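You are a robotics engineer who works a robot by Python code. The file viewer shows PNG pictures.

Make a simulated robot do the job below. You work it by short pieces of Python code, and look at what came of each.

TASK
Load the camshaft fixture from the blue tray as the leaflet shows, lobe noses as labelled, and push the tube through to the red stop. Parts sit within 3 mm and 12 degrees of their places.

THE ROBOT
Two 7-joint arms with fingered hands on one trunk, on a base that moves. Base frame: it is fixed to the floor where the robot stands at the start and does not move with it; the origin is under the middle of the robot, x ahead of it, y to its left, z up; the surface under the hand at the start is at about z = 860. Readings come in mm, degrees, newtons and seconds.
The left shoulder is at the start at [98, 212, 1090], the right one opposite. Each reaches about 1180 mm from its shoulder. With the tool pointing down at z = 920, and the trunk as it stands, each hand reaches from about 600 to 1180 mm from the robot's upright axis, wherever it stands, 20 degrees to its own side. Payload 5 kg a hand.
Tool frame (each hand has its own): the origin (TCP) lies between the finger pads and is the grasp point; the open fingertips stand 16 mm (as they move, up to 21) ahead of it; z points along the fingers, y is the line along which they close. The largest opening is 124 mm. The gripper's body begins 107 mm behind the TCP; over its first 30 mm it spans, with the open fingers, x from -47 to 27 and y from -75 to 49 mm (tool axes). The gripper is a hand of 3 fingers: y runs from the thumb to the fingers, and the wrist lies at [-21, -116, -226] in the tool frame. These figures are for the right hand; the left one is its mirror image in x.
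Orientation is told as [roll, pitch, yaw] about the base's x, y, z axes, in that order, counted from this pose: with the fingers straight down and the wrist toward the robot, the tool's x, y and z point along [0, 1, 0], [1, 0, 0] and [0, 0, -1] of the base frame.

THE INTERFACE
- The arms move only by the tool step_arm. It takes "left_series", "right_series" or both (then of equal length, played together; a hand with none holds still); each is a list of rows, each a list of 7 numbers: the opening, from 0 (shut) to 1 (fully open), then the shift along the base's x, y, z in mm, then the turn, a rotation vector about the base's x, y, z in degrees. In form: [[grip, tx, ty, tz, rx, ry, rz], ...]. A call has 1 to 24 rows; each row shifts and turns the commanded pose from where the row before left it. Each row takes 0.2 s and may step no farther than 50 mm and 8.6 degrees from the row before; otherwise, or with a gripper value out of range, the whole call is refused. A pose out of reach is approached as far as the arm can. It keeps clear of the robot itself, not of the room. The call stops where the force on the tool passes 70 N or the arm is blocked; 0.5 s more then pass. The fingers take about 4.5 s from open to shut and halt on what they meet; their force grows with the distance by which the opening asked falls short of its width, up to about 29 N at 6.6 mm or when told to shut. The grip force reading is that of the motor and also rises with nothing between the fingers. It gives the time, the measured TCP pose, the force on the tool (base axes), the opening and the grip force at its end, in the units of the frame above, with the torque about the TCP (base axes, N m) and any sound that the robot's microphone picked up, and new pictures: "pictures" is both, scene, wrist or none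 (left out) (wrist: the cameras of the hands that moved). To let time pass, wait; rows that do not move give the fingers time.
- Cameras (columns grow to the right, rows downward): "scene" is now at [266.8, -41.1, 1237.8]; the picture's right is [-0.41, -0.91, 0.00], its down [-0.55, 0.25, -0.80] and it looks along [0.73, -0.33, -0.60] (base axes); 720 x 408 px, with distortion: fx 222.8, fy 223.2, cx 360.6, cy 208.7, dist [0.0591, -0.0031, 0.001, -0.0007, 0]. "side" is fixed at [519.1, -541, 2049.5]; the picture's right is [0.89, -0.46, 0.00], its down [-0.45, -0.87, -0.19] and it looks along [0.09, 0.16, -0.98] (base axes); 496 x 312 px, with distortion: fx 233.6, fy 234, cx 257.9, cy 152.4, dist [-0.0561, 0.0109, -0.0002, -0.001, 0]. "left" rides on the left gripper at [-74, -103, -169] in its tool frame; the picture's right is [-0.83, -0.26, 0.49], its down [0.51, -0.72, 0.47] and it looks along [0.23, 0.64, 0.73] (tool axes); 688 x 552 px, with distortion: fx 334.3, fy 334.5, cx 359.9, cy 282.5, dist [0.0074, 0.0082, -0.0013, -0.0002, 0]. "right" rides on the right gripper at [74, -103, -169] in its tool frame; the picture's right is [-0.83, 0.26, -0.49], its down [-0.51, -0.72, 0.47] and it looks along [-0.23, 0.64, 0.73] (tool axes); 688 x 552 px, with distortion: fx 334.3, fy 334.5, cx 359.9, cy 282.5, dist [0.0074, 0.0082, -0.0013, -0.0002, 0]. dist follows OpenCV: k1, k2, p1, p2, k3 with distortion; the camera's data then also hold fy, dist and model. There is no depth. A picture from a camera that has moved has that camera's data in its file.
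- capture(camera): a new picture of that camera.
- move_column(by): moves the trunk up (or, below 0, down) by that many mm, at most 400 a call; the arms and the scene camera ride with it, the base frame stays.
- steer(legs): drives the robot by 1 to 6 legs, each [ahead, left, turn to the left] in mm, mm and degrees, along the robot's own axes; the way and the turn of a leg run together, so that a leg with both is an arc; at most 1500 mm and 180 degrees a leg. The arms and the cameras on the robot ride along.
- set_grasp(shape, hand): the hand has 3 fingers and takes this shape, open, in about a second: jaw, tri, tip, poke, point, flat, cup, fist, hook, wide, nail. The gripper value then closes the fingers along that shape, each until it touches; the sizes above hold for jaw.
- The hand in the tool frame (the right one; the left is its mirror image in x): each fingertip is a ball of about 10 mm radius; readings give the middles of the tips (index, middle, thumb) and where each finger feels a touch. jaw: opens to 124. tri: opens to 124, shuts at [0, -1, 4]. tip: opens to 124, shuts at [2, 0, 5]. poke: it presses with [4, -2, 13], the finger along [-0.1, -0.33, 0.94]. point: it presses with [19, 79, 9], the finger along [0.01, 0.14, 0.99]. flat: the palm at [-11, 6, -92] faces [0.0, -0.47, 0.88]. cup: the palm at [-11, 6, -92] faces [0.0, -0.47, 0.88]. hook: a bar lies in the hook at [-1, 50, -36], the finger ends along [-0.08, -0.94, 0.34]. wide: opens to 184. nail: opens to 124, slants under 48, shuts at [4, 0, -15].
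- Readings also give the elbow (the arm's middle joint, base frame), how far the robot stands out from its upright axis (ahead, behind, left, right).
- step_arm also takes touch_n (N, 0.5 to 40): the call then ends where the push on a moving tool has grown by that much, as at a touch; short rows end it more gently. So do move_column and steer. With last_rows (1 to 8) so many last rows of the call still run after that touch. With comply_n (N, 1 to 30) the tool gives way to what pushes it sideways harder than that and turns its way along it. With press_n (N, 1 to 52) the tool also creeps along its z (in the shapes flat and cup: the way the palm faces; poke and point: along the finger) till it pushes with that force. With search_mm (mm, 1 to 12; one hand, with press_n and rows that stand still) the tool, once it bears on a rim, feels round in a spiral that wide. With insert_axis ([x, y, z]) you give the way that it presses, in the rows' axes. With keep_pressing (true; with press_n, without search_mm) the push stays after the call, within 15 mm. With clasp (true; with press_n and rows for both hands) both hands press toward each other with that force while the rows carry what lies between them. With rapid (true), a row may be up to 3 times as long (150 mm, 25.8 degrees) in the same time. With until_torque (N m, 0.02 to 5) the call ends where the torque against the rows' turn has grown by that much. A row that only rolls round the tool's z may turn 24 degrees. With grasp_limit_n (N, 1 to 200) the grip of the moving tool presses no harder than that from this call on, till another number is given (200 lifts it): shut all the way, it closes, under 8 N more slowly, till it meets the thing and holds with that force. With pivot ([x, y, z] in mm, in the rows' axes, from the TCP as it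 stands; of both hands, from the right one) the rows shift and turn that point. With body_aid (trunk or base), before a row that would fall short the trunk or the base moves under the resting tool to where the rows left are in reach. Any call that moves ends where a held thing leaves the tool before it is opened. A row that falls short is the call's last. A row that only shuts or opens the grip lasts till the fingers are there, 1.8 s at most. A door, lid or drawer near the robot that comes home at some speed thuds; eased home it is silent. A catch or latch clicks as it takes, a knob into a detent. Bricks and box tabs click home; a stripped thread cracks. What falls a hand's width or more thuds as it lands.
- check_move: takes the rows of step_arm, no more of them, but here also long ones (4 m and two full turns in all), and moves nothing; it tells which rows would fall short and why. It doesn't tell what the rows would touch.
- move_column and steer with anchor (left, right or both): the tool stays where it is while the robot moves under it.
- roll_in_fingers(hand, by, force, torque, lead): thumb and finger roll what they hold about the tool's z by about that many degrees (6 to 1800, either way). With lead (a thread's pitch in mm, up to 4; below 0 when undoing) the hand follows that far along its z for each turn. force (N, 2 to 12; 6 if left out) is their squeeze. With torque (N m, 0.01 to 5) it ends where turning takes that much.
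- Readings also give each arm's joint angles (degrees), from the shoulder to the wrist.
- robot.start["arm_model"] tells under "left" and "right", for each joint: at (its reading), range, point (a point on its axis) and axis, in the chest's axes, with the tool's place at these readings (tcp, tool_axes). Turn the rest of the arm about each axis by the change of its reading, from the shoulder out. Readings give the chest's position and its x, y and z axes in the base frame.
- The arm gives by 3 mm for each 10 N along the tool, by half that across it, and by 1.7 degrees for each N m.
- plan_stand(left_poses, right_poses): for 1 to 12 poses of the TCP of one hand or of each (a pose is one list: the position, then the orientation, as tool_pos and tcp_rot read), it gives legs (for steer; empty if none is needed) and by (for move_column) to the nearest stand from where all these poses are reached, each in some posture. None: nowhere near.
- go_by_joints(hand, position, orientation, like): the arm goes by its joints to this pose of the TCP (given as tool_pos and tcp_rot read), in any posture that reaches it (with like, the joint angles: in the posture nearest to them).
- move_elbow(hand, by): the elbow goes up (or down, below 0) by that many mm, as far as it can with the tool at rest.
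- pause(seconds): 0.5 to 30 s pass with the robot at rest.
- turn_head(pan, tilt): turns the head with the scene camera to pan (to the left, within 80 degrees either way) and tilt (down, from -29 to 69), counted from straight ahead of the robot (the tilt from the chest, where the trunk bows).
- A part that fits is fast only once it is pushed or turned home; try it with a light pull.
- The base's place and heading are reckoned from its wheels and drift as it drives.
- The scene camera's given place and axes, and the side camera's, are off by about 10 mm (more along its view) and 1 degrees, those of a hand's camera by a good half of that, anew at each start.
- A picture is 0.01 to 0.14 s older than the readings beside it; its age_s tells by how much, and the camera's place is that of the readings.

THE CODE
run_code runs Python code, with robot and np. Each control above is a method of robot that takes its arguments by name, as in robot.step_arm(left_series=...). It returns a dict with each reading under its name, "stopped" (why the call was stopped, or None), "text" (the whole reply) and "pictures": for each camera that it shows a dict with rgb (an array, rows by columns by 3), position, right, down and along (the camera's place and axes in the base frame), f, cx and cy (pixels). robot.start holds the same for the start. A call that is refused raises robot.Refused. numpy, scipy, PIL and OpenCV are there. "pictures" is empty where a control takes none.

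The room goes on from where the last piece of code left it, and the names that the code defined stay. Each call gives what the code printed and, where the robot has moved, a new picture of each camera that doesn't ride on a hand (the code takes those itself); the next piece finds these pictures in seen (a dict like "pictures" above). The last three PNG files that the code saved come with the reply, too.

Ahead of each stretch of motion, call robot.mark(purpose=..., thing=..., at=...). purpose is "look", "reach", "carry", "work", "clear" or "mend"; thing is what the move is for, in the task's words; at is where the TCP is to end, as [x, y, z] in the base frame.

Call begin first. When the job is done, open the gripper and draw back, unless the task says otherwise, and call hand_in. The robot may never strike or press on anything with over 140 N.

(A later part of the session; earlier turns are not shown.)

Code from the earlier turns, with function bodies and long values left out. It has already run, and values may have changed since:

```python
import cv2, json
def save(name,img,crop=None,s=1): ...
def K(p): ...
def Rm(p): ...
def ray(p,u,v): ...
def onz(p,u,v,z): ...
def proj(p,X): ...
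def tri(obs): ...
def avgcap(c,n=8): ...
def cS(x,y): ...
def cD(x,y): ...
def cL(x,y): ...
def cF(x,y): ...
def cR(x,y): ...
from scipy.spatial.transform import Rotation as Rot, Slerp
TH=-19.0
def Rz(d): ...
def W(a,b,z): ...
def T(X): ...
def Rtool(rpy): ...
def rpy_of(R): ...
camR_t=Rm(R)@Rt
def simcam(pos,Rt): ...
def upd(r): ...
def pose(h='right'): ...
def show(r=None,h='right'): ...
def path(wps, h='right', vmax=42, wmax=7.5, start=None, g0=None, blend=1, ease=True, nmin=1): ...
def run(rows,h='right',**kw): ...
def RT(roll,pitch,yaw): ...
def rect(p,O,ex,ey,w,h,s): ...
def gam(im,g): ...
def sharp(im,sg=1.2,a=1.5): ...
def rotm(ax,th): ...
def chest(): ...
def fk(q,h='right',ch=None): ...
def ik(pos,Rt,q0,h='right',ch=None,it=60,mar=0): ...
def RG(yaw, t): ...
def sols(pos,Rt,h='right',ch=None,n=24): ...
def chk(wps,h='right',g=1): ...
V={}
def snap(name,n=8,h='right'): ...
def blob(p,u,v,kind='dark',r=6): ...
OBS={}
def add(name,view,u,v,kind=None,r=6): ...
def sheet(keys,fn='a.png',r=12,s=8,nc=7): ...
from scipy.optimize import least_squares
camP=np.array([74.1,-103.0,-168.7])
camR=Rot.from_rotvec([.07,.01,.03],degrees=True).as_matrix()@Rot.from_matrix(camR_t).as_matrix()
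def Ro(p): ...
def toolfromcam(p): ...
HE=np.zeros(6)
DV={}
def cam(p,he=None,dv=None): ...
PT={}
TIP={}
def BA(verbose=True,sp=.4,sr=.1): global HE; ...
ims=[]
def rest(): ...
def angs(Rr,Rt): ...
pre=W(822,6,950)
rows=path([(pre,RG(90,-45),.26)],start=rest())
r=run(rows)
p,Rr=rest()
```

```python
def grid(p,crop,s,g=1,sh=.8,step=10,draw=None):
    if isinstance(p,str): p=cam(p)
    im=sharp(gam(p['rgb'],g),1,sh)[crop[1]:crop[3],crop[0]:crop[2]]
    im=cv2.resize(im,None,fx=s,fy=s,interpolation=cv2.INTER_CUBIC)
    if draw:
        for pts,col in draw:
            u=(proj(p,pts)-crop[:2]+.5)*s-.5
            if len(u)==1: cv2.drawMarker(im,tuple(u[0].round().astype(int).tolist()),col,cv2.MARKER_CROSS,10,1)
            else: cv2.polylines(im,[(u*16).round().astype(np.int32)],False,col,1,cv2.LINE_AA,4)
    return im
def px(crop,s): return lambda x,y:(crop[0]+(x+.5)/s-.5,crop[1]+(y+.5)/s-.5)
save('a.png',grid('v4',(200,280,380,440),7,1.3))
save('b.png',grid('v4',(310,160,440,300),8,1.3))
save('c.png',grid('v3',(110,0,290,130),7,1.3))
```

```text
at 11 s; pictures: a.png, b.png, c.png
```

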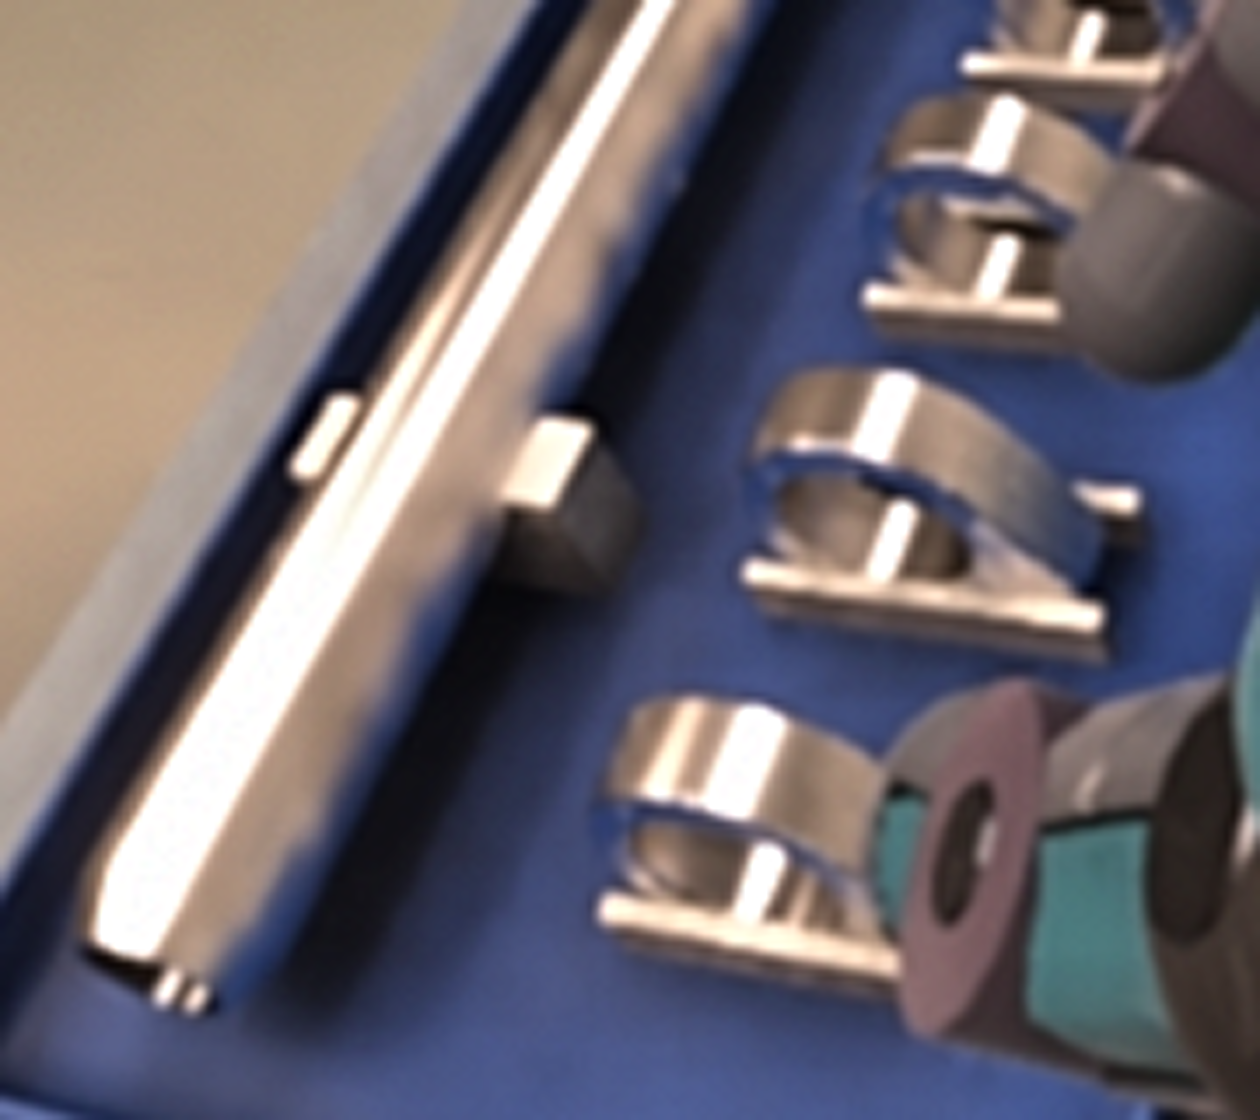

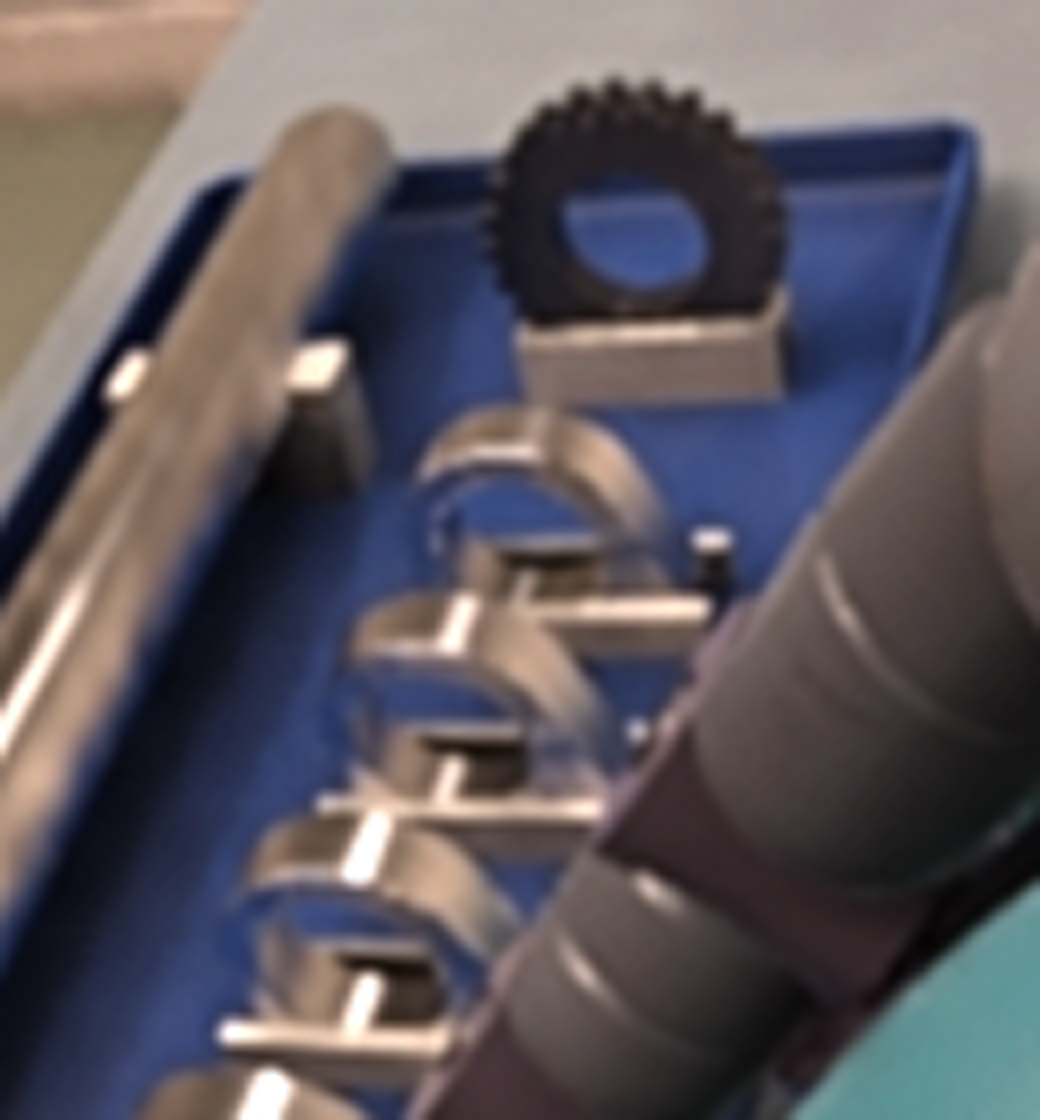

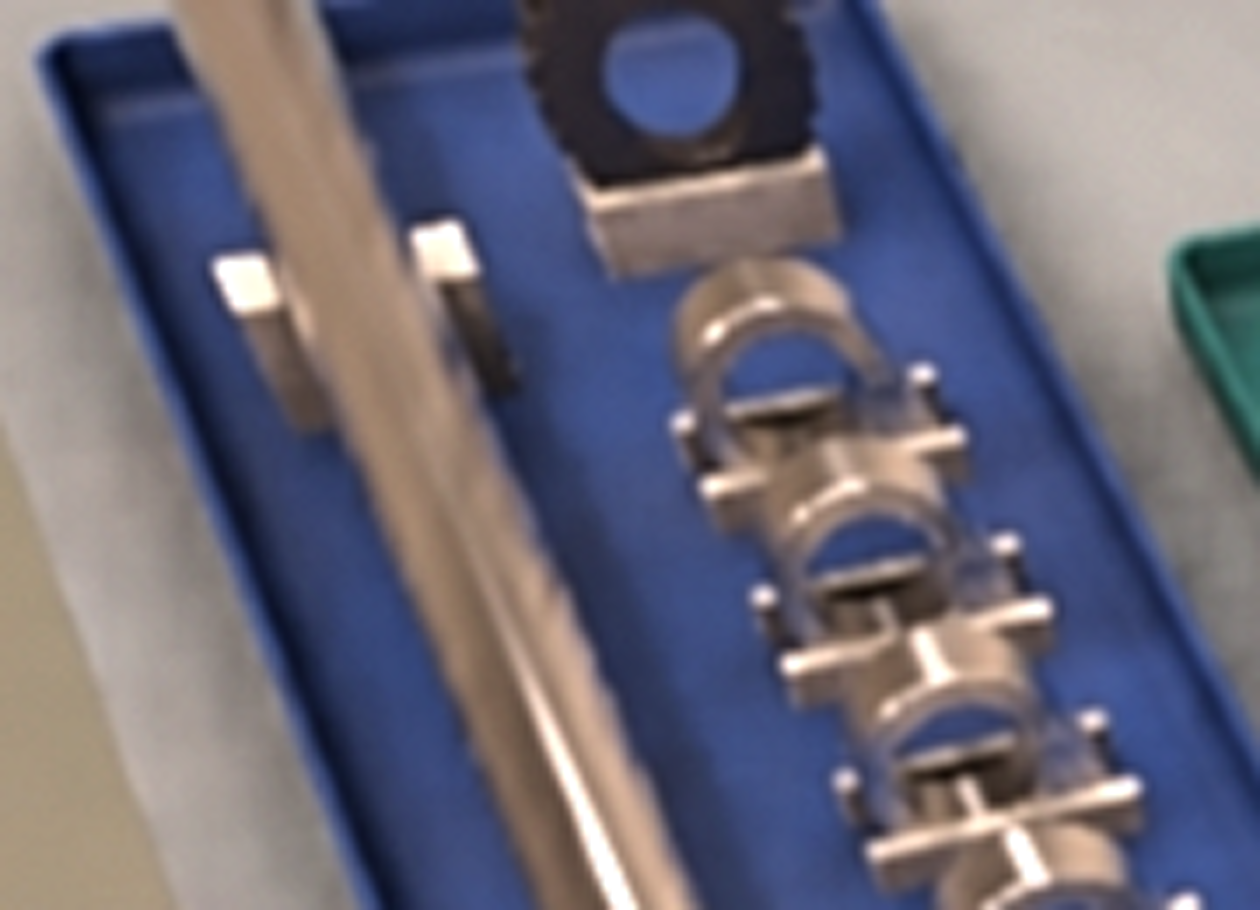

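```python
fa=px((200,280),7); fb=px((310,160),8); fc=px((110,0),7); fd=px((190,60),6); fe=px((0,150),6)
for n,xy in dict(r6n=(614,909),r5n=(756,573),r5f=(1089,617),l5f=(1127,500),r4n=(877,296),r3n=(974,65),bRf=(548,462)).items(): add(n,'v4',*fa(*xy))
for n,xy in dict(r2n=(328,803),l1f=(716,541),r1f=(699,606),bLf=(318,364),wf=(768,323),wn=(528,337)).items(): add(n,'v4',*fb(*xy))
for n,xy in dict(r1n=(711,488),l1n=(684,423),l1f=(923,377),r1f=(954,438),r2n=(792,665),l2n=(763,598),l2f=(1008,547),r2f=(1040,611),r3n=(878,851),l3n=(847,781),l3f=(1095,722),r3f=(1128,791),bLf=(444,252),wf=(815,158),wn=(596,202)).items(): add(n,'v3',*fc(*xy))
for n,xy in dict(r4n=(351,543),l4n=(321,476),l4f=(537,416),r4f=(567,480),r5n=(431,721),l5n=(401,652),l5f=(620,585),r5f=(654,652),bRf=(265,695)).items(): add(n,'v3',*fd(*xy))
for n,xy in dict(r5n=(76,580),l5n=(19,521),l5f=(282,437),r5f=(337,492),l4f=(135,291),r4f=(190,346)).items(): add(n,'v0',*fe(*xy))
TIP['v3']=(364.8,320.3); TIP['v4']=fa(1160,283)
BA()
```

```text
v0 [-0.02 -0.15 -0.06 -0.05  0.01  0.02] rms 0.24 ['lf']
v1 [-0.06  0.01 -0.    0.    0.01 -0.01] rms 0.05 []
v2 [ 0.08  0.01  0.06  0.02 -0.03  0.01] rms 0.31 []
v3 [ 0.01  0.09  0.08  0.04  0.01 -0.  ] rms 0.15 []
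  tip [ 0.06 -2.52]
v4 [-0.01  0.02 -0.08 -0.02 -0.01 -0.01] rms 0.15 []
  tip [-0.33  2.15]
HE [-7.8   6.37  6.05  0.35  0.4   0.67] [1.94 1.39 1.6  0.23 0.21 0.3 ]
FL [ 812.19 -380.8   872.35] [1.76 1.46 4.91]
NL [ 708.89 -379.79  877.74] [ 1.48  2.61 10.51]
NR [ 710.92 -721.26  866.07] [1.36 5.9  7.14]
bLf [718.65 266.64 888.4 ] [2.13 3.07 2.59]
bRf [718.75  45.31 888.01] [1.3  1.48 2.6 ]
l1f [790.35 233.95 875.2 ] [1.89 3.1  2.83]
l4f [788.63  95.56 881.53] [2.9  4.1  5.76]
l5f [790.6   58.05 873.89] [1.13 1.86 2.89]
l5n [745.74  56.43 875.34] [2.29 3.66 5.72]
l6f [788.95  11.62 878.14] [4.18 4.95 9.49]
l6n [745.38  11.5  878.15] [2.46 3.84 7.  ]
lf [ 838.19 -283.69  879.26] [1.83 1.2  4.75]
r1f [790.69 218.8  874.49] [1.81 2.98 2.85]
r2n [745.7  173.77 875.21] [1.69 2.45 2.72]
r3n [745.83 129.38 874.87] [1.52 2.15 2.73]
r4f [789.36  82.04 878.06] [2.95 4.1  6.05]
r4n [745.82  85.36 873.99] [1.37 1.89 2.77]
r5f [790.58  41.29 873.99] [1.08 1.78 2.92]
r5n [745.56  40.92 874.31] [1.23 1.59 2.74]
r6f [789.39  -5.26 878.85] [ 4.9   5.48 11.37]
r6n [745.47  -2.82 874.3 ] [1.13 1.41 2.8 ]
sp [918.25 -76.34 888.41] [3.19 1.83 3.6 ]
wf [789.21 286.97 879.82] [2.18 3.55 2.85]
wn [748.   286.98 878.96] [2.2  3.4  2.73]
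y1 [955.17 201.94 875.75] [5.09 5.31 6.27]
y2 [965.24 179.96 873.67] [5.35 5.23 6.54]
y3 [958.05  32.41 886.66] [5.75 3.84 7.35]
at 11 s; pictures: none, as the robot has not moved
```

```python
def face(v,b,a0=735,z0=915,w=70,h=60,s=9,g=1.2,lines=None,gr=True):
    c=cam(v) if isinstance(v,str) else dict(v); c['rgb']=sharp(gam(c['rgb'],g),1,.8); im=rect(c,W(a0,b,z0),W(1,0,0),W(0,0,-1),w,h,s)
    if gr:
      for a in range(int(np.ceil(a0/10))*10,int(a0+w),10):
        cv2.putText(im,str(a),(int((a-a0)*s)-12,12),0,.4,(255,255,0),1)
        for z in range(int(z0//10)*10,int(z0-h),-10):
            cv2.drawMarker(im,(int((a-a0)*s),int((z0-z)*s)),(255,255,0),cv2.MARKER_CROSS,5,1); cv2.putText(im,str(z),(0,int((z0-z)*s)+4),0,.4,(255,255,0),1)
    for l in lines or []:
        cv2.polylines(im,[(np.c_[l[:,0]-a0,z0-l[:,1]]*s*16).astype(np.int32)],False,(0,255,0),1,cv2.LINE_AA,4)
    return im
save('a.png',np.vstack([np.hstack([face('v4',43.3),face('v4',-.7)]),np.hstack([face('v3',43.3),face('v3',220)])]))
```

```text
at 11 s; pictures: a.png
```

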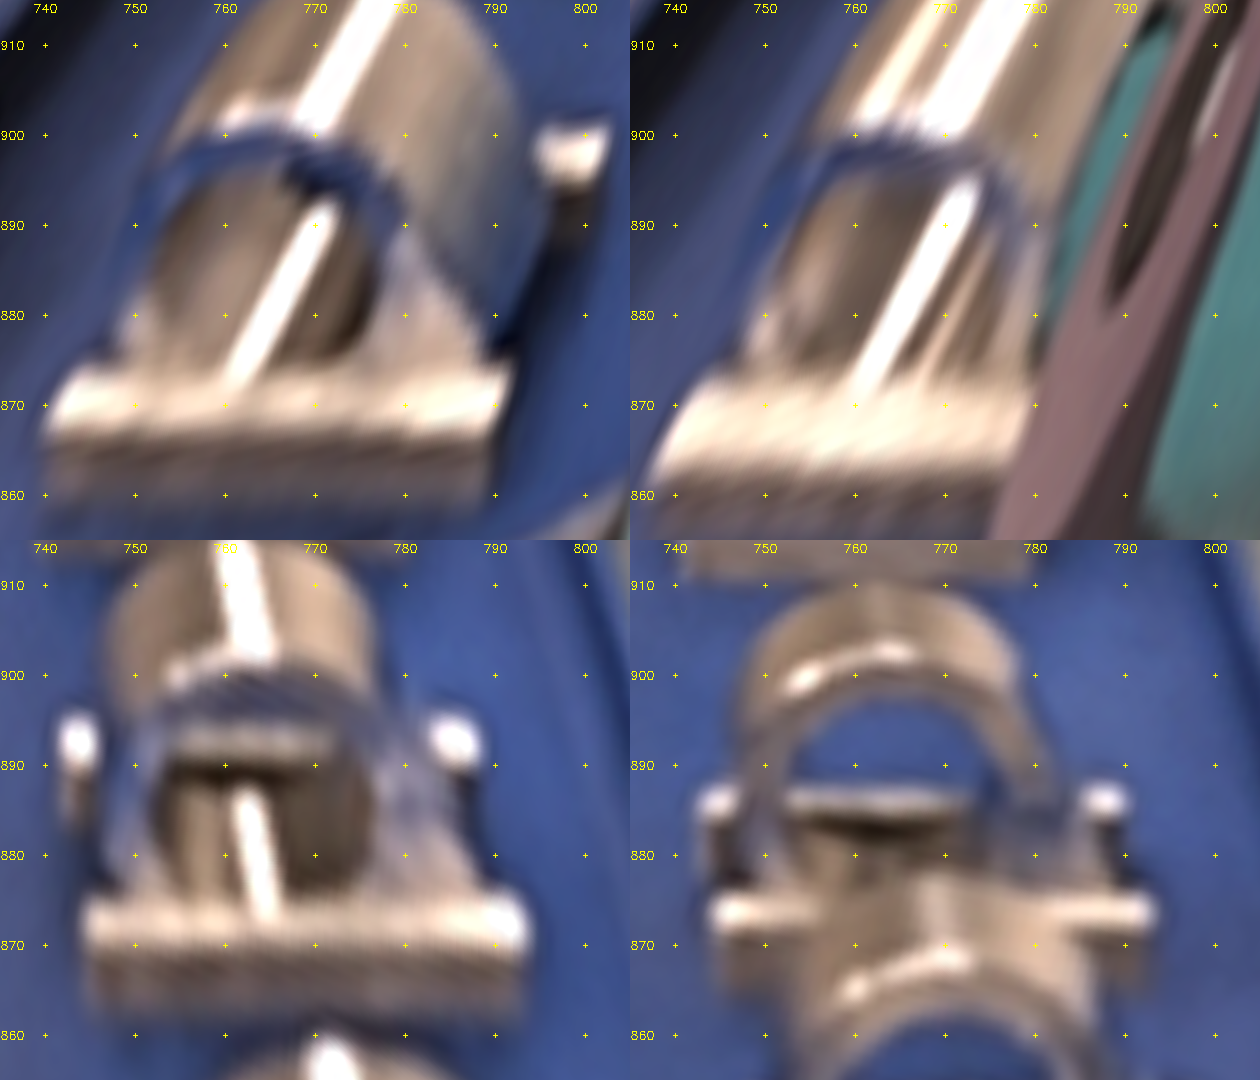

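```python
save('a.png',grid('v1',(0,285,190,440),7,.7))
save('b.png',grid('v1',(160,250,390,385),6,.6))
save('c.png',np.hstack([grid('v2',(450,385,570,490),7,.7),grid('v0',(215,435,335,540),7,1)]))
```

```text
at 11 s; pictures: a.png, b.png, c.png
```

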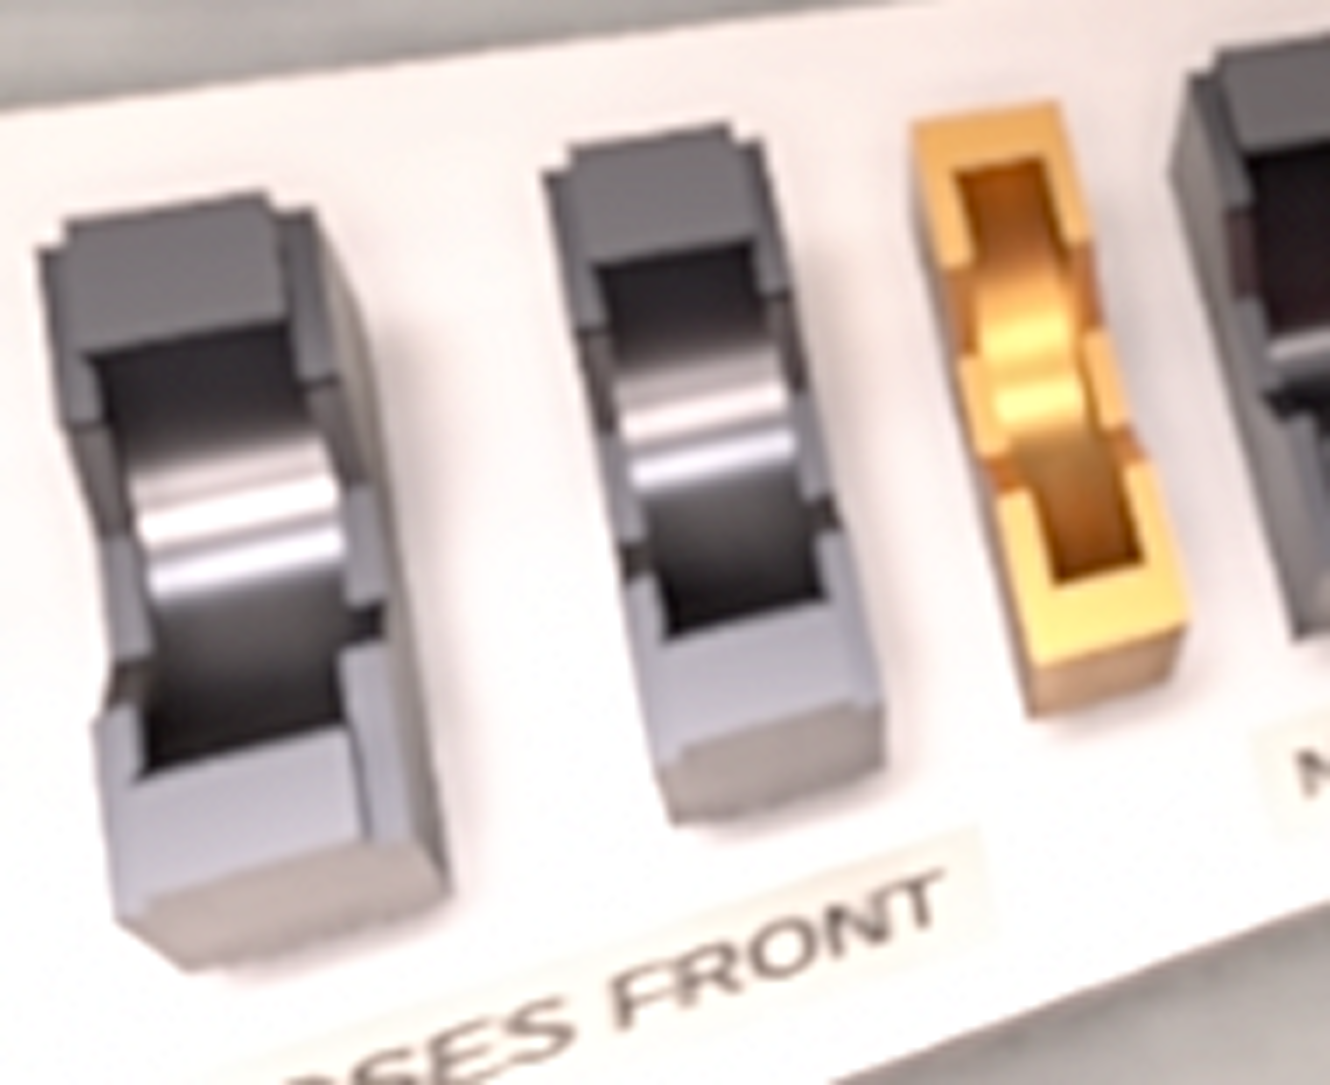

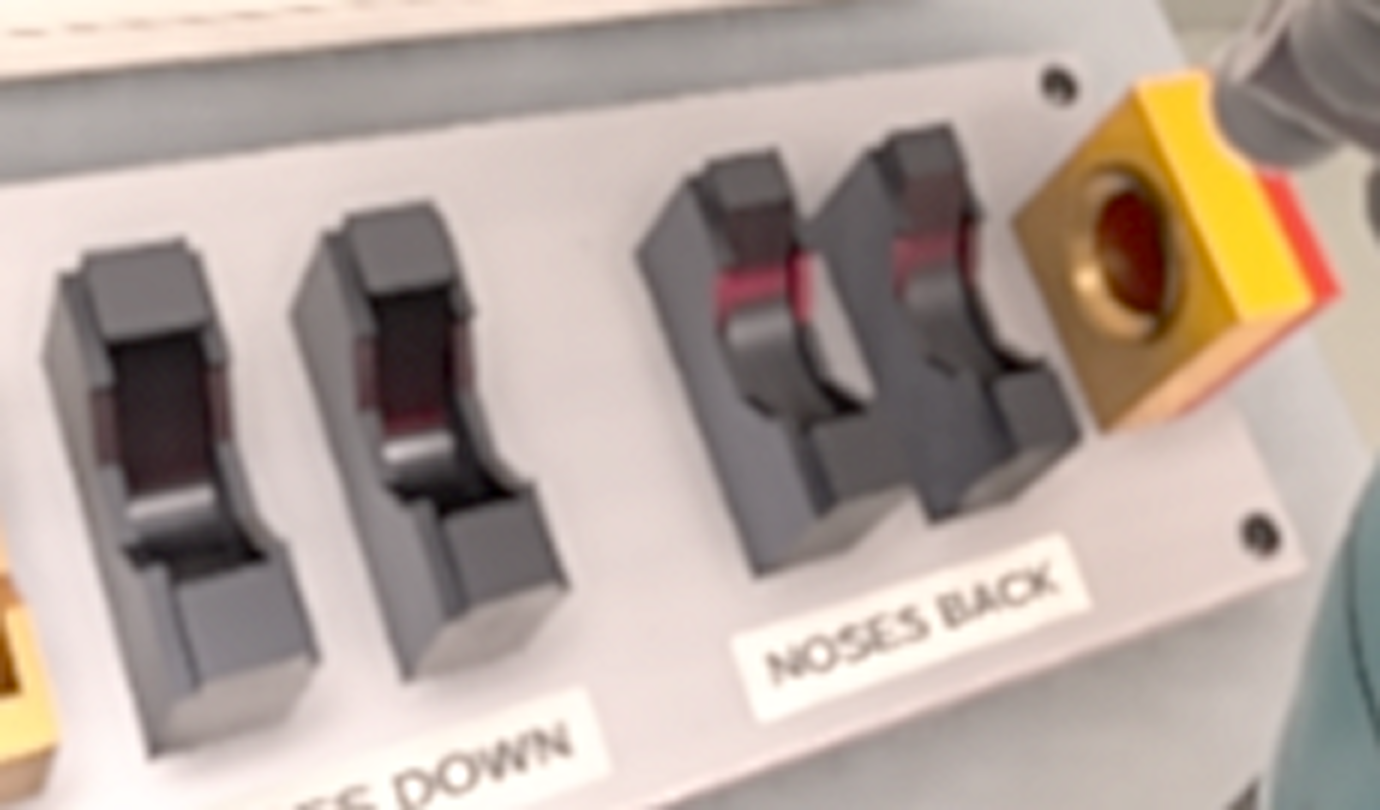

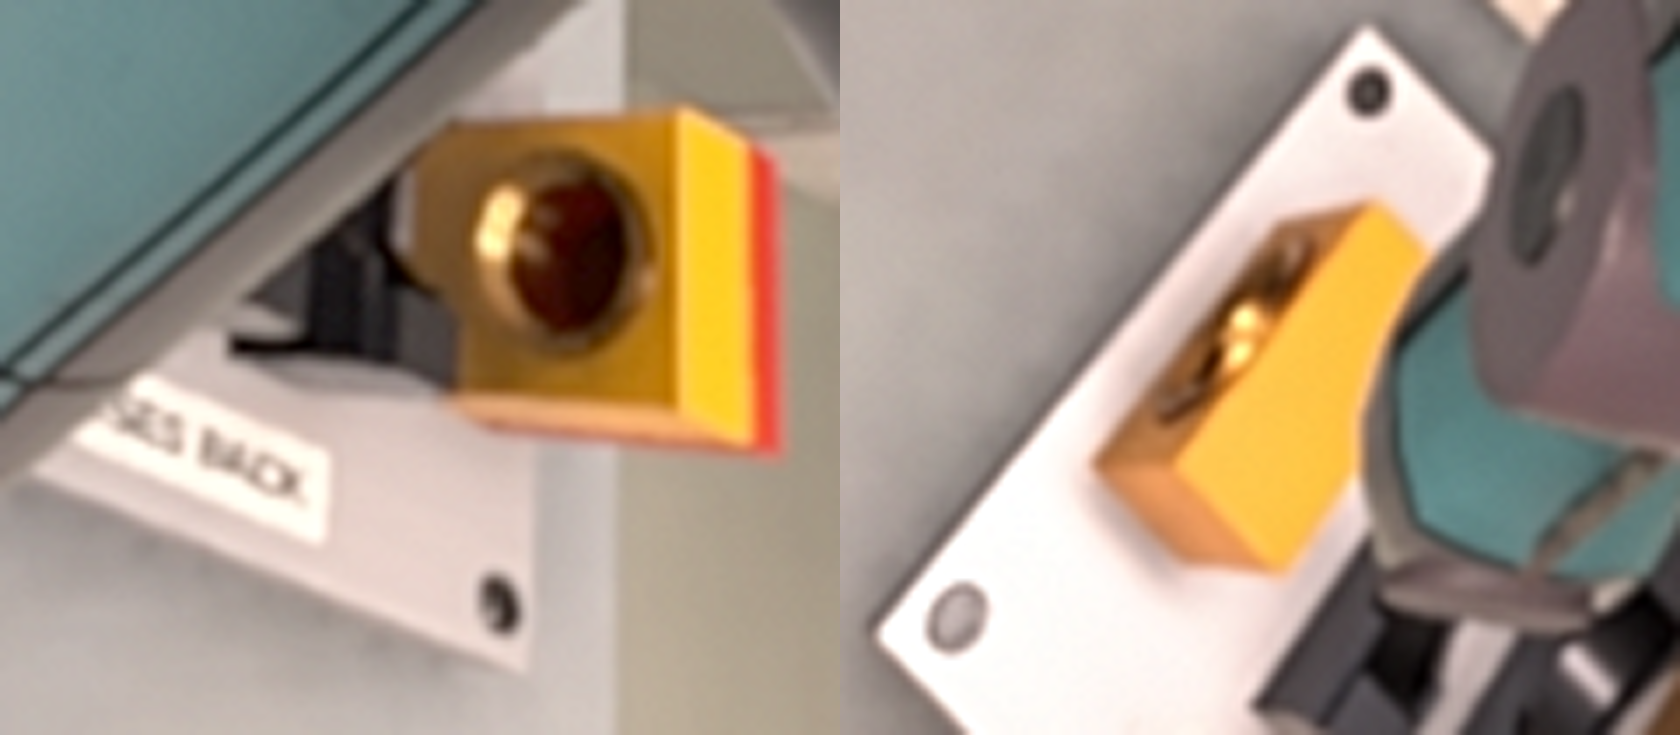

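```python
g1=px((0,285),7); g2=px((160,250),6); g3=px((450,385),7); g4=px((215-120,435),7); g5=px((250,255),7)
# naming: n<i><t=middle top,c=cheek top,b=base><F far,N near><L,R>
for n,xy in dict(n1tFL=(62,219),n1tFR=(266,190),n1cFL=(37,248),n1cFR=(314,207),n1cNL=(116,917),n1tNL=(146,898),n1tNR=(362,838),n1bNR=(453,895),n2tFL=(567,145),n2tFR=(729,122),n2cFL=(541,173),n2cFR=(764,137),n2bNL=(672,826),n2bNR=(885,768),wFL=(911,121),wFR=(1057,99),wNL=(1035,668),wNR=(1190,622),wbNL=(1028,718),wiFL=(955,174),wiFR=(1043,158),wiNL=(1056,586),wiNR=(1144,563),n1iFL=(85,356),n1iFR=(287,316),n1iNL=(135,781),n1iNR=(348,726),n2iFL=(594,267),n2iFR=(753,240),n2iNL=(668,640),n2iNR=(826,597)).items(): add(n,'v1',*g1(*xy))
for n,xy in dict(eFL=(1138,80),eNL=(1240,321),eNR=(1312,304),rNR=(1341,295),ebNL=(1104,432),ebFL=(1012,216),lab3FR=(1063,533),lab3NR=(1089,602),pNR=(1307,573),n3tFL=(83,252),n3tFR=(186,238),n4tFL=(345,212),n4tFR=(431,201),n5tFL=(707,159),n5tFR=(777,147),n6tFL=(888,131),n6tFR=(948,123),n3bNL=(150,757),n4bNL=(405,681),n5bNL=(756,578),n6bNL=(930,524),n3bFL=(43,355),n4bFL=(290,312),n5bFL=(637,255),n3tNL=(198,686),n4tNL=(465,610),n5tNL=(835,506)).items(): add(n,'v1',*g2(*xy))
for n,xy in dict(eFL=(677,106),eNL=(677,408),eNR=(752,447),rNR=(781,459),lab3FR=(331,452),lab3NR=(323,546),pNR=(527,670)).items(): add(n,'v2',*g3(*xy))
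for n,xy in dict(gFL=(1375,202),gNL=(1174,472),gNR=(1279,575),gbNL=(1092,464),pNL=(873,634),pFL=(1368,24),n1bNL=(1252,707)).items(): add(n,'v0',*g4(*xy))
for n,xy in dict(gFL=(485,201),gFR=(646,280),gNL=(357,520),gNR=(527,605),gbNL=(238,602),pNL=(54,828),pFL=(385,88),n1bNL=(522,780),n1tFL=(756,358),n1tFR=(829,396),n1cFL=(725,362),n2bNL=(722,870),n2tFL=(946,458),n2cFL=(918,462),n1tNL=(628,753),n1tNR=(708,793)).items(): add(n,'v2',*g5(*xy))
BA(sp=.3,sr=.07)
```

```text
v0 [-0.05 -0.01 -0.04 -0.    0.01  0.03] rms 0.23 ['lf']
v1 [-0.08  0.03 -0.16  0.01  0.02 -0.02] rms 0.19 []
v2 [ 0.1  -0.09  0.29 -0.02 -0.02  0.  ] rms 0.26 ['lf', 'n1tNL', 'pNR']
v3 [ 0.05  0.05  0.05  0.04 -0.01 -0.01] rms 0.16 []
  tip [-0.17 -2.83]
v4 [-0.03  0.01 -0.08 -0.03 -0.    0.  ] rms 0.15 []
  tip [-0.56  1.82]
HE [-7.22  5.43  6.03  0.51  0.56  0.6 ] [1.32 1.01 1.29 0.17 0.14 0.19]
FL [ 812.38 -381.28  873.32] [1.25 1.18 3.33]
NL [ 709.67 -380.9   874.54] [1.17 1.95 7.66]
NR [ 709.91 -718.22  870.99] [1.11 4.55 5.2 ]
bLf [719.6  266.84 888.39] [1.61 2.37 2.15]
bRf [719.39  45.04 888.27] [1.07 1.1  2.06]
eFL [ 787.07 -694.69  922.64] [1.67 4.51 4.67]
eNL [ 737.08 -689.91  925.77] [1.2  4.26 4.55]
eNR [ 736.23 -705.64  927.11] [1.2  4.74 4.76]
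gFL [ 784.01 -382.73  926.92] [1.52 1.56 4.35]
gNL [ 734.74 -381.22  934.19] [1.22 1.67 5.12]
gNR [ 736.87 -406.9   925.75] [1.21 2.05 5.39]
gbNL [ 737.45 -382.8   874.69] [1.35 1.82 6.47]
l1f [791.37 233.92 875.47] [1.51 2.37 2.32]
l4f [789.15  94.33 882.99] [2.82 3.76 5.42]
l5f [791.34  57.52 874.52] [0.97 1.33 2.27]
l5n [746.37  55.46 876.52] [2.18 3.41 5.44]
l6f [789.42  10.7  879.49] [4.16 4.72 9.22]
l6n [745.94  10.61 879.38] [2.41 3.63 6.74]
lab3FR [ 722.13 -675.1   871.8 ] [1.15 3.61 4.69]
lab3NR [ 707.74 -674.04  872.44] [1.11 3.6  4.67]
lf [ 838.47 -284.25  879.94] [1.49 1.13 4.05]
n1bNL [ 729.57 -429.77  877.81] [1.22 2.72 7.21]
n1cFL [ 791.72 -430.43  901.94] [1.7  0.66 2.24]
n1tFL [ 791.73 -432.86  907.32] [1.68 0.66 2.2 ]
n1tFR [ 791.72 -445.71  907.17] [1.68 0.71 2.29]
n1tNL [ 729.72 -432.86  907.29] [1.34 0.55 2.15]
n1tNR [ 729.62 -445.54  907.05] [1.31 0.61 2.23]
n2bNL [ 729.94 -464.71  874.86] [1.29 0.74 2.6 ]
n2cFL [ 791.12 -464.63  902.84] [1.7  0.83 2.49]
n2tFL [ 791.83 -467.    906.9 ] [1.7  0.85 2.49]
pFL [ 820.53 -372.43  875.2 ] [1.89 1.55 4.79]
pNL [ 700.81 -372.28  872.24] [1.11 1.78 7.89]
pNR [ 700.53 -725.55  870.5 ] [1.28 5.28 5.58]
r1f [791.68 218.71 874.8 ] [1.45 2.28 2.32]
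r2n [746.58 173.63 875.44] [1.33 1.87 2.22]
r3n [746.65 129.14 875.16] [1.21 1.62 2.2 ]
r4f [789.88  80.86 879.49] [2.88 3.77 5.72]
r4n [746.58  85.04 874.34] [1.12 1.42 2.22]
r5f [791.29  40.75 874.65] [0.93 1.27 2.28]
r5n [746.31  40.5  874.77] [1.02 1.14 2.15]
r6f [789.86  -6.1  880.13] [ 4.89  5.27 11.12]
r6n [746.16  -3.23 874.81] [0.96 1.02 2.18]
rNR [ 736.79 -713.86  926.18] [1.2  4.98 4.88]
sp [919.92 -75.72 887.02] [2.78 1.48 2.93]
wf [790.3  287.18 879.97] [1.72 2.74 2.35]
wn [749.05 287.21 879.01] [1.69 2.62 2.26]
y1 [954.93 199.47 878.46] [4.79 4.37 5.43]
y2 [964.91 177.53 876.48] [5.04 4.29 5.67]
y3 [957.68  30.77 889.28] [5.48 3.13 6.47]
at 11 s; pictures: none, as the robot has not moved
```

```python
def at(n,v,z): return T(onz(cam(v),*OBS[(n,v)],z))
ZP=873.5
for (n,v) in sorted(OBS):
    if n[0]=='n' and n[2] in 'ti': print(n,v,at(n,v,907.1))
    elif n[0]=='n' and n[2]=='b' or n in('NL','NR','FL','FR','pNR','pNL','pFL','ebNL','ebFL','gbNL','wbNL'): print(n,v,at(n,v,ZP))
for z in (892,895,898):
    print(z,[ (n,at(n,'v1',z)[:2]) for n in ['wFL','wFR','wNL','wNR','wiFL','wiFR','wiNL','wiNR']])
for z in (900,902,904): print(z,[(n,v,at(n,v,z)[:2]) for (n,v) in OBS if n[0]=='n' and n[2]=='c'])
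for z in (926,929): print(z,[(n,v,at(n,v,z)[:2]) for (n,v) in OBS if n in('gFL','gFR','gNL','gNR','eFL','eNL','eNR','rNR')])
save('a.png',np.vstack([np.hstack([face('v1',-688,725,940,70,70,9,.7),face('v2',-688,725,940,70,70,9,.7)]),np.hstack([face('v1',-622,725,940,70,70,9,.5),face('v2',-430,725,940,70,70,9,.5)])]))
```

```text
FL v0 [ 812.32 -381.36  873.5 ]
FL v2 [ 812.69 -381.38  873.5 ]
FL v3 [ 812.1  -381.09  873.5 ]
FR v1 [ 812.61 -716.69  873.5 ]
NL v0 [ 709.69 -380.83  873.5 ]
NL v2 [ 709.94 -381.26  873.5 ]
NR v1 [ 709.39 -716.23  873.5 ]
NR v2 [ 709.51 -715.21  873.5 ]
ebFL v1 [ 785.43 -692.01  873.5 ]
ebNL v1 [ 737.84 -691.59  873.5 ]
gbNL v0 [ 737.69 -383.22  873.5 ]
gbNL v2 [ 737.77 -382.91  873.5 ]
n1bNL v0 [ 730.21 -431.27  873.5 ]
n1bNL v2 [ 730.74 -431.06  873.5 ]
n1bNR v1 [ 729.95 -448.21  873.5 ]
n1iFL v1 [ 778.31 -433.14  907.1 ]
n1iFR v1 [ 778.79 -445.78  907.1 ]
n1iNL v1 [ 739.5 -433.   907.1]
n1iNR v1 [ 739.45 -445.7   907.1 ]
n1tFL v1 [ 791.86 -432.83  907.1 ]
n1tFL v2 [ 791.77 -432.94  907.1 ]
n1tFR v1 [ 791.78 -445.7   907.1 ]
n1tFR v2 [ 791.67 -445.73  907.1 ]
n1tNL v1 [ 729.59 -432.85  907.1 ]
n1tNL v2 [ 730.57 -432.78  907.1 ]
n1tNR v1 [ 729.46 -445.56  907.1 ]
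n1tNR v2 [ 730.03 -445.49  907.1 ]
n2bNL v1 [ 730.24 -464.69  873.5 ]
n2bNL v2 [ 730.32 -465.31  873.5 ]
n2bNR v1 [ 729.61 -482.31  873.5 ]
n2iFL v1 [ 778.36 -467.21  907.1 ]
n2iFR v1 [ 778.28 -479.57  907.1 ]
n2iNL v1 [ 739.71 -467.32  907.1 ]
n2iNR v1 [ 739.9  -479.26  907.1 ]
n2tFL v1 [ 791.87 -467.    907.1 ]
n2tFL v2 [ 791.36 -466.87  907.1 ]
n2tFR v1 [ 791.78 -479.72  907.1 ]
n3bFL v1 [ 792.34 -522.53  873.5 ]
n3bNL v1 [ 730.34 -522.18  873.5 ]
n3tFL v1 [ 791.85 -524.53  907.1 ]
n3tFR v1 [ 791.65 -537.27  907.1 ]
n3tNL v1 [ 729.68 -523.59  907.1 ]
n4bFL v1 [ 792.25 -556.84  873.5 ]
n4bNL v1 [ 730.3 -556.7  873.5]
n4tFL v1 [ 792.   -558.73  907.1 ]
n4tFR v1 [ 791.71 -571.1   907.1 ]
n4tNL v1 [ 729.77 -557.37  907.1 ]
n5bFL v1 [ 791.42 -614.6   873.5 ]
n5bNL v1 [ 730.   -614.38  873.5 ]
n5tFL v1 [ 791.81 -616.17  907.1 ]
n5tFR v1 [ 792.08 -629.1   907.1 ]
n5tNL v1 [ 729.73 -615.01  907.1 ]
n6bNL v1 [ 730.33 -648.81  873.5 ]
n6tFL v1 [ 791.96 -650.74  907.1 ]
n6tFR v1 [ 791.76 -663.13  907.1 ]
pFL v0 [ 821.07 -372.66  873.5 ]
pFL v2 [ 821.49 -372.74  873.5 ]
pNL v0 [ 700.63 -371.85  873.5 ]
pNL v2 [ 700.63 -372.21  873.5 ]
pNR v1 [ 699.28 -722.94  873.5 ]
pNR v2 [ 700.97 -721.97  873.5 ]
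wbNL v1 [ 730.36 -495.39  873.5 ]
892 [('wFL', array([ 795.78, -496.05])), ('wFR', array([ 795.71, -510.15])), ('wNL', array([ 731.07, -495.4 ])), ('wNR', array([ 731.22, -509.81])), ('wiFL', array([ 788.44, -498.85])), ('wiFR', array([ 788.59, -507.35])), ('wiNL', array([ 739.06, -498.85])), ('wiNR', array([ 738.97, -507.05]))]
895 [('wFL', array([ 794.38, -495.78])), ('wFR', array([ 794.31, -509.73])), ('wNL', array([ 730.34, -495.13])), ('wNR', array([ 730.48, -509.4 ])), ('wiFL', array([ 787.12, -498.54])), ('wiFR', array([ 787.26, -506.96])), ('wiNL', array([ 738.24, -498.54])), ('wiNR', array([ 738.16, -506.66]))]
898 [('wFL', array([ 792.98, -495.5 ])), ('wFR', array([ 792.92, -509.31])), ('wNL', array([ 729.61, -494.86])), ('wNR', array([ 729.75, -508.98])), ('wiFL', array([ 785.79, -498.24])), ('wiFR', array([ 785.94, -506.57])), ('wiNL', array([ 737.43, -498.24])), ('wiNR', array([ 737.35, -506.28]))]
900 [('n1cFL', 'v1', array([ 792.72, -430.16])), ('n1cFR', 'v1', array([ 792.63, -448.11])), ('n1cNL', 'v1', array([ 730.52, -430.13])), ('n2cFL', 'v1', array([ 792.58, -464.58])), ('n2cFR', 'v1', array([ 792.82, -482.56])), ('n1cFL', 'v2', array([ 792.46, -431.12])), ('n2cFL', 'v2', array([ 792.2 , -465.96]))]
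902 [('n1cFL', 'v1', array([ 791.78, -430.44])), ('n1cFR', 'v1', array([ 791.7 , -448.27])), ('n1cNL', 'v1', array([ 730.02, -430.41])), ('n2cFL', 'v1', array([ 791.65, -464.62])), ('n2cFR', 'v1', array([ 791.88, -482.47])), ('n1cFL', 'v2', array([ 791.46, -430.4 ])), ('n2cFL', 'v2', array([ 791.19, -465.01]))]
904 [('n1cFL', 'v1', array([ 790.84, -430.72])), ('n1cFR', 'v1', array([ 790.76, -448.42])), ('n1cNL', 'v1', array([ 729.52, -430.69])), ('n2cFL', 'v1', array([ 790.71, -464.65])), ('n2cFR', 'v1', array([ 790.94, -482.38])), ('n1cFL', 'v2', array([ 790.45, -429.68])), ('n2cFL', 'v2', array([ 790.19, -464.05]))]
926 [('eFL', 'v1', array([ 785.58, -691.82])), ('eNL', 'v1', array([ 737.04, -689.71])), ('eNR', 'v1', array([ 736.83, -706.71])), ('rNR', 'v1', array([ 737.13, -714.08])), ('eFL', 'v2', array([ 785.12, -690.05])), ('eNL', 'v2', array([ 736.97, -689.59])), ('eNR', 'v2', array([ 736.34, -707.1 ])), ('rNR', 'v2', array([ 736.56, -714.  ])), ('gFL', 'v0', array([ 784.31, -383.12])), ('gNL', 'v0', array([ 736.23, -383.33])), ('gNR', 'v0', array([ 736.82, -406.76])), ('gFL', 'v2', array([ 784.47, -382.83])), ('gFR', 'v2', array([ 784.99, -407.33])), ('gNL', 'v2', array([ 737.57, -382.89])), ('gNR', 'v2', array([ 736.79, -406.87]))]
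929 [('eFL', 'v1', array([ 784.12, -689.23])), ('eNL', 'v1', array([ 736.14, -687.15])), ('eNR', 'v1', array([ 735.93, -703.94])), ('rNR', 'v1', array([ 736.23, -711.23])), ('eFL', 'v2', array([ 783.55, -685.99])), ('eNL', 'v2', array([ 735.94, -685.53])), ('eNR', 'v2', array([ 735.31, -702.85])), ('rNR', 'v2', array([ 735.52, -709.68])), ('gFL', 'v0', array([ 783.45, -382.42])), ('gNL', 'v0', array([ 735.7 , -382.63])), ('gNR', 'v0', array([ 736.28, -405.89])), ('gFL', 'v2', array([ 782.9 , -382.18])), ('gFR', 'v2', array([ 783.42, -406.41])), ('gNL', 'v2', array([ 736.53, -382.24])), ('gNR', 'v2', array([ 735.75, -405.96]))]
at 11 s; pictures: a.png
```

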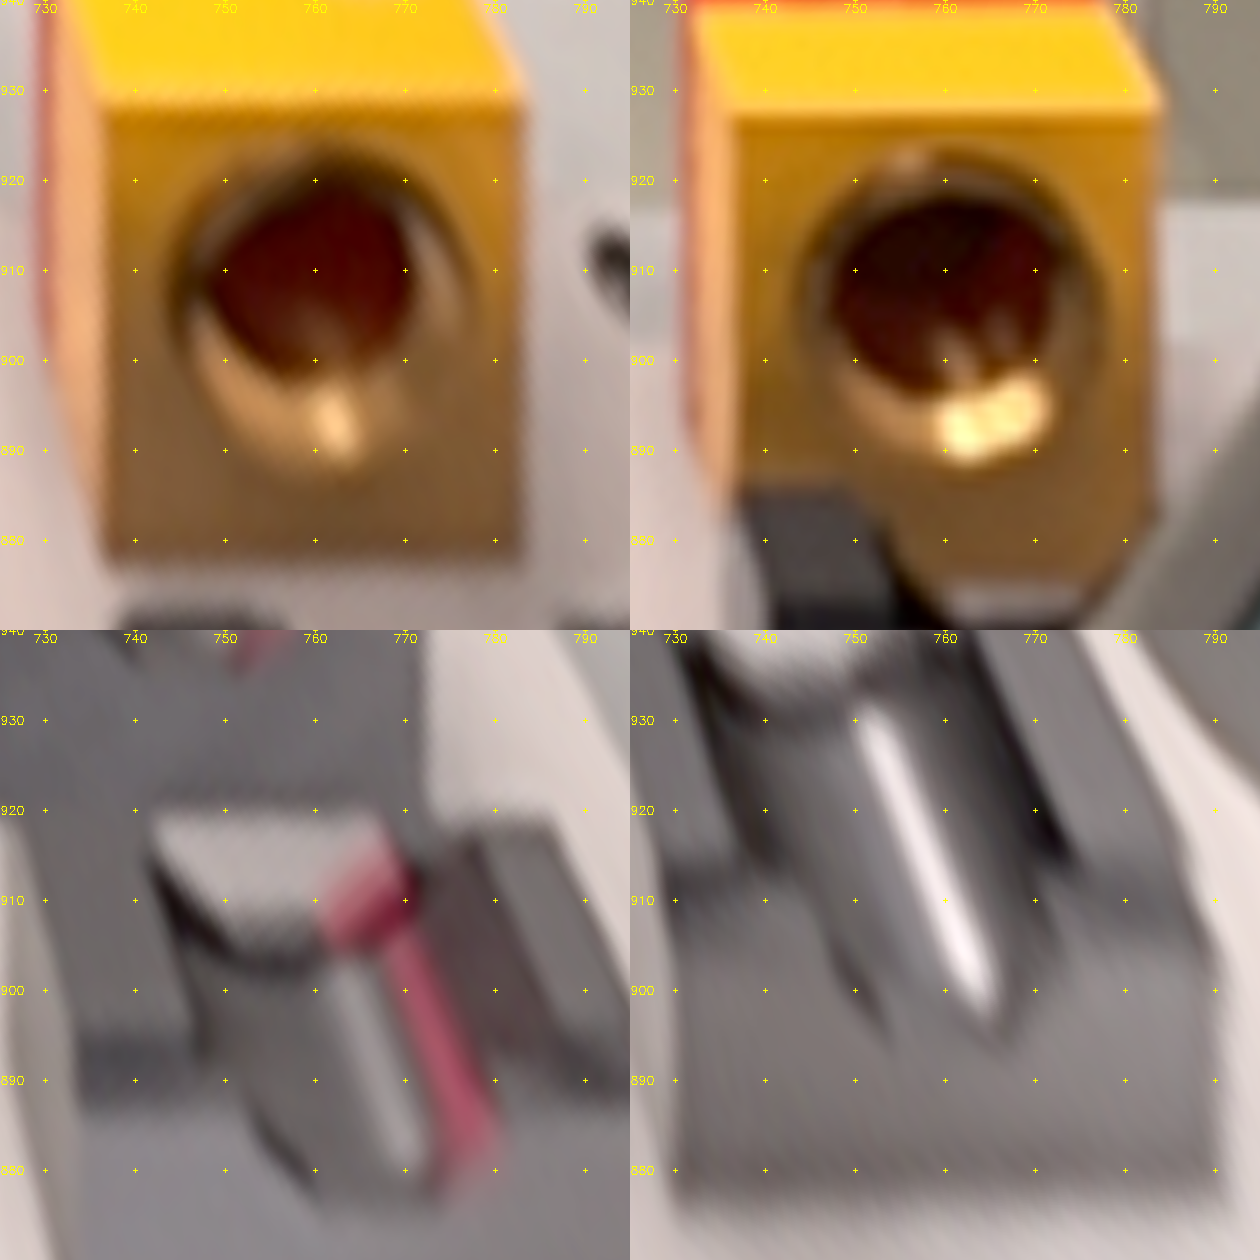

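```python
CMD=[W(822.2,8.0,951.0),Rot.from_rotvec(W(-.05,-.1,.05),degrees=True).as_matrix()@RG(90,-45)]
G=[.26]
def go(wps,**kw):
    pk={k:kw.pop(k) for k in list(kw) if k in('vmax','wmax','ease','nmin')}; hold=kw.pop('hold',0)
    rows=path(wps,start=(CMD[0],CMD[1]),**pk); rows+= [[rows[-1][0],0,0,0,0,0,0]]*hold
    r=run(rows,**kw); G[0]=wps[-1][2]
    if r['stopped']: CMD[0],CMD[1]=pose()
    else: CMD[0],CMD[1]=np.array(wps[-1][0],float),wps[-1][1]
    p,Rr=rest(); print('   rest',T(p),'err',T(p-wps[-1][0]),angs(Rr,wps[-1][1]))
    return r
PIN=np.array([1,0,4.])
def tcp_for(pt,Rt): return pt-Rt@PIN
def dirv(phi): return np.array([np.sin(np.radians(phi)),0,-np.cos(np.radians(phi))])
Rp=RG(90,-45); lc=np.array([765.0,5.1,884.9]); gp=tcp_for(W(*(lc+15.4*dirv(100))),Rp); print(T(gp))
r=go([(gp+W(17,0,22),Rp,.18)],vmax=20)
snap('v5')
def lobe_outline(phi,Rb=17,rn=6,d=22.7):
    t=np.radians(np.arange(0,361,6)); n=np.c_[np.sin(t),0*t,-np.cos(t)]; c=d*dirv(phi)
    return np.where((n@c+rn>Rb)[:,None],c+rn*n,Rb*n),12.4*n
def lobe_draw(c,phi,col=(0,255,0)):
    o,i=lobe_outline(phi); return [((x+c+[0,s,0])@Rz(TH).T,col) for x,s in((o,-6),(i,-6),(o,6))]
def tipdraw(v):
    c=cam(v); out=[]
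    for t,rr in zip(c['tips'][[0,2]],(9.3,10.9)):
        X=c['tp']+c['tR']@t; d=X-c['position']; d/=np.linalg.norm(d); e1=np.cross(d,[0,0,1]); e1/=np.linalg.norm(e1); e2=np.cross(d,e1); a=np.linspace(0,2*np.pi,40)[:,None]
        out.append((X+rr*(np.cos(a)*e1+np.sin(a)*e2),(255,255,0)))
    return out
save('a.png',grid('v5',(220,260,410,440),6,1.2))
save('b.png',grid('v5',(270,290,410,440),7,1.2,draw=lobe_draw(lc,61)+lobe_draw(lc+[0,44.2,0],61)+tipdraw('v5')))
save('c.png',grid('v5',(300,100,440,280),6,1.2))
```

```text
[783.7   5.1 889.7]
t 12.4 stop None | T [799.89   4.57 912.2 ] rpyT [45.3  0.1 90.1] | F(T) [-0.51  0.56  0.1 ] M(T) [-0.01 -0.01  0.  ] open 22.9 gf 0.1
   q [-49.6, 134.8, 76.6, 64.6, 152.6, -90.4, -40.4] tips [[2.4, 21.0, 5.2], [-13.0, -5.0, -57.3], [0.3, -22.3, 4.4]] elbow [ 607.06 -346.43 1110.5 ]
    right joints allow a turn about the tool's z of [140.0, -40.0]
   rest [799.17   6.2  910.94] err [-1.53  1.1  -0.76] [-0.12  0.28  0.25]
at 12 s; pictures: scene, side, a.png, b.png, c.png
```

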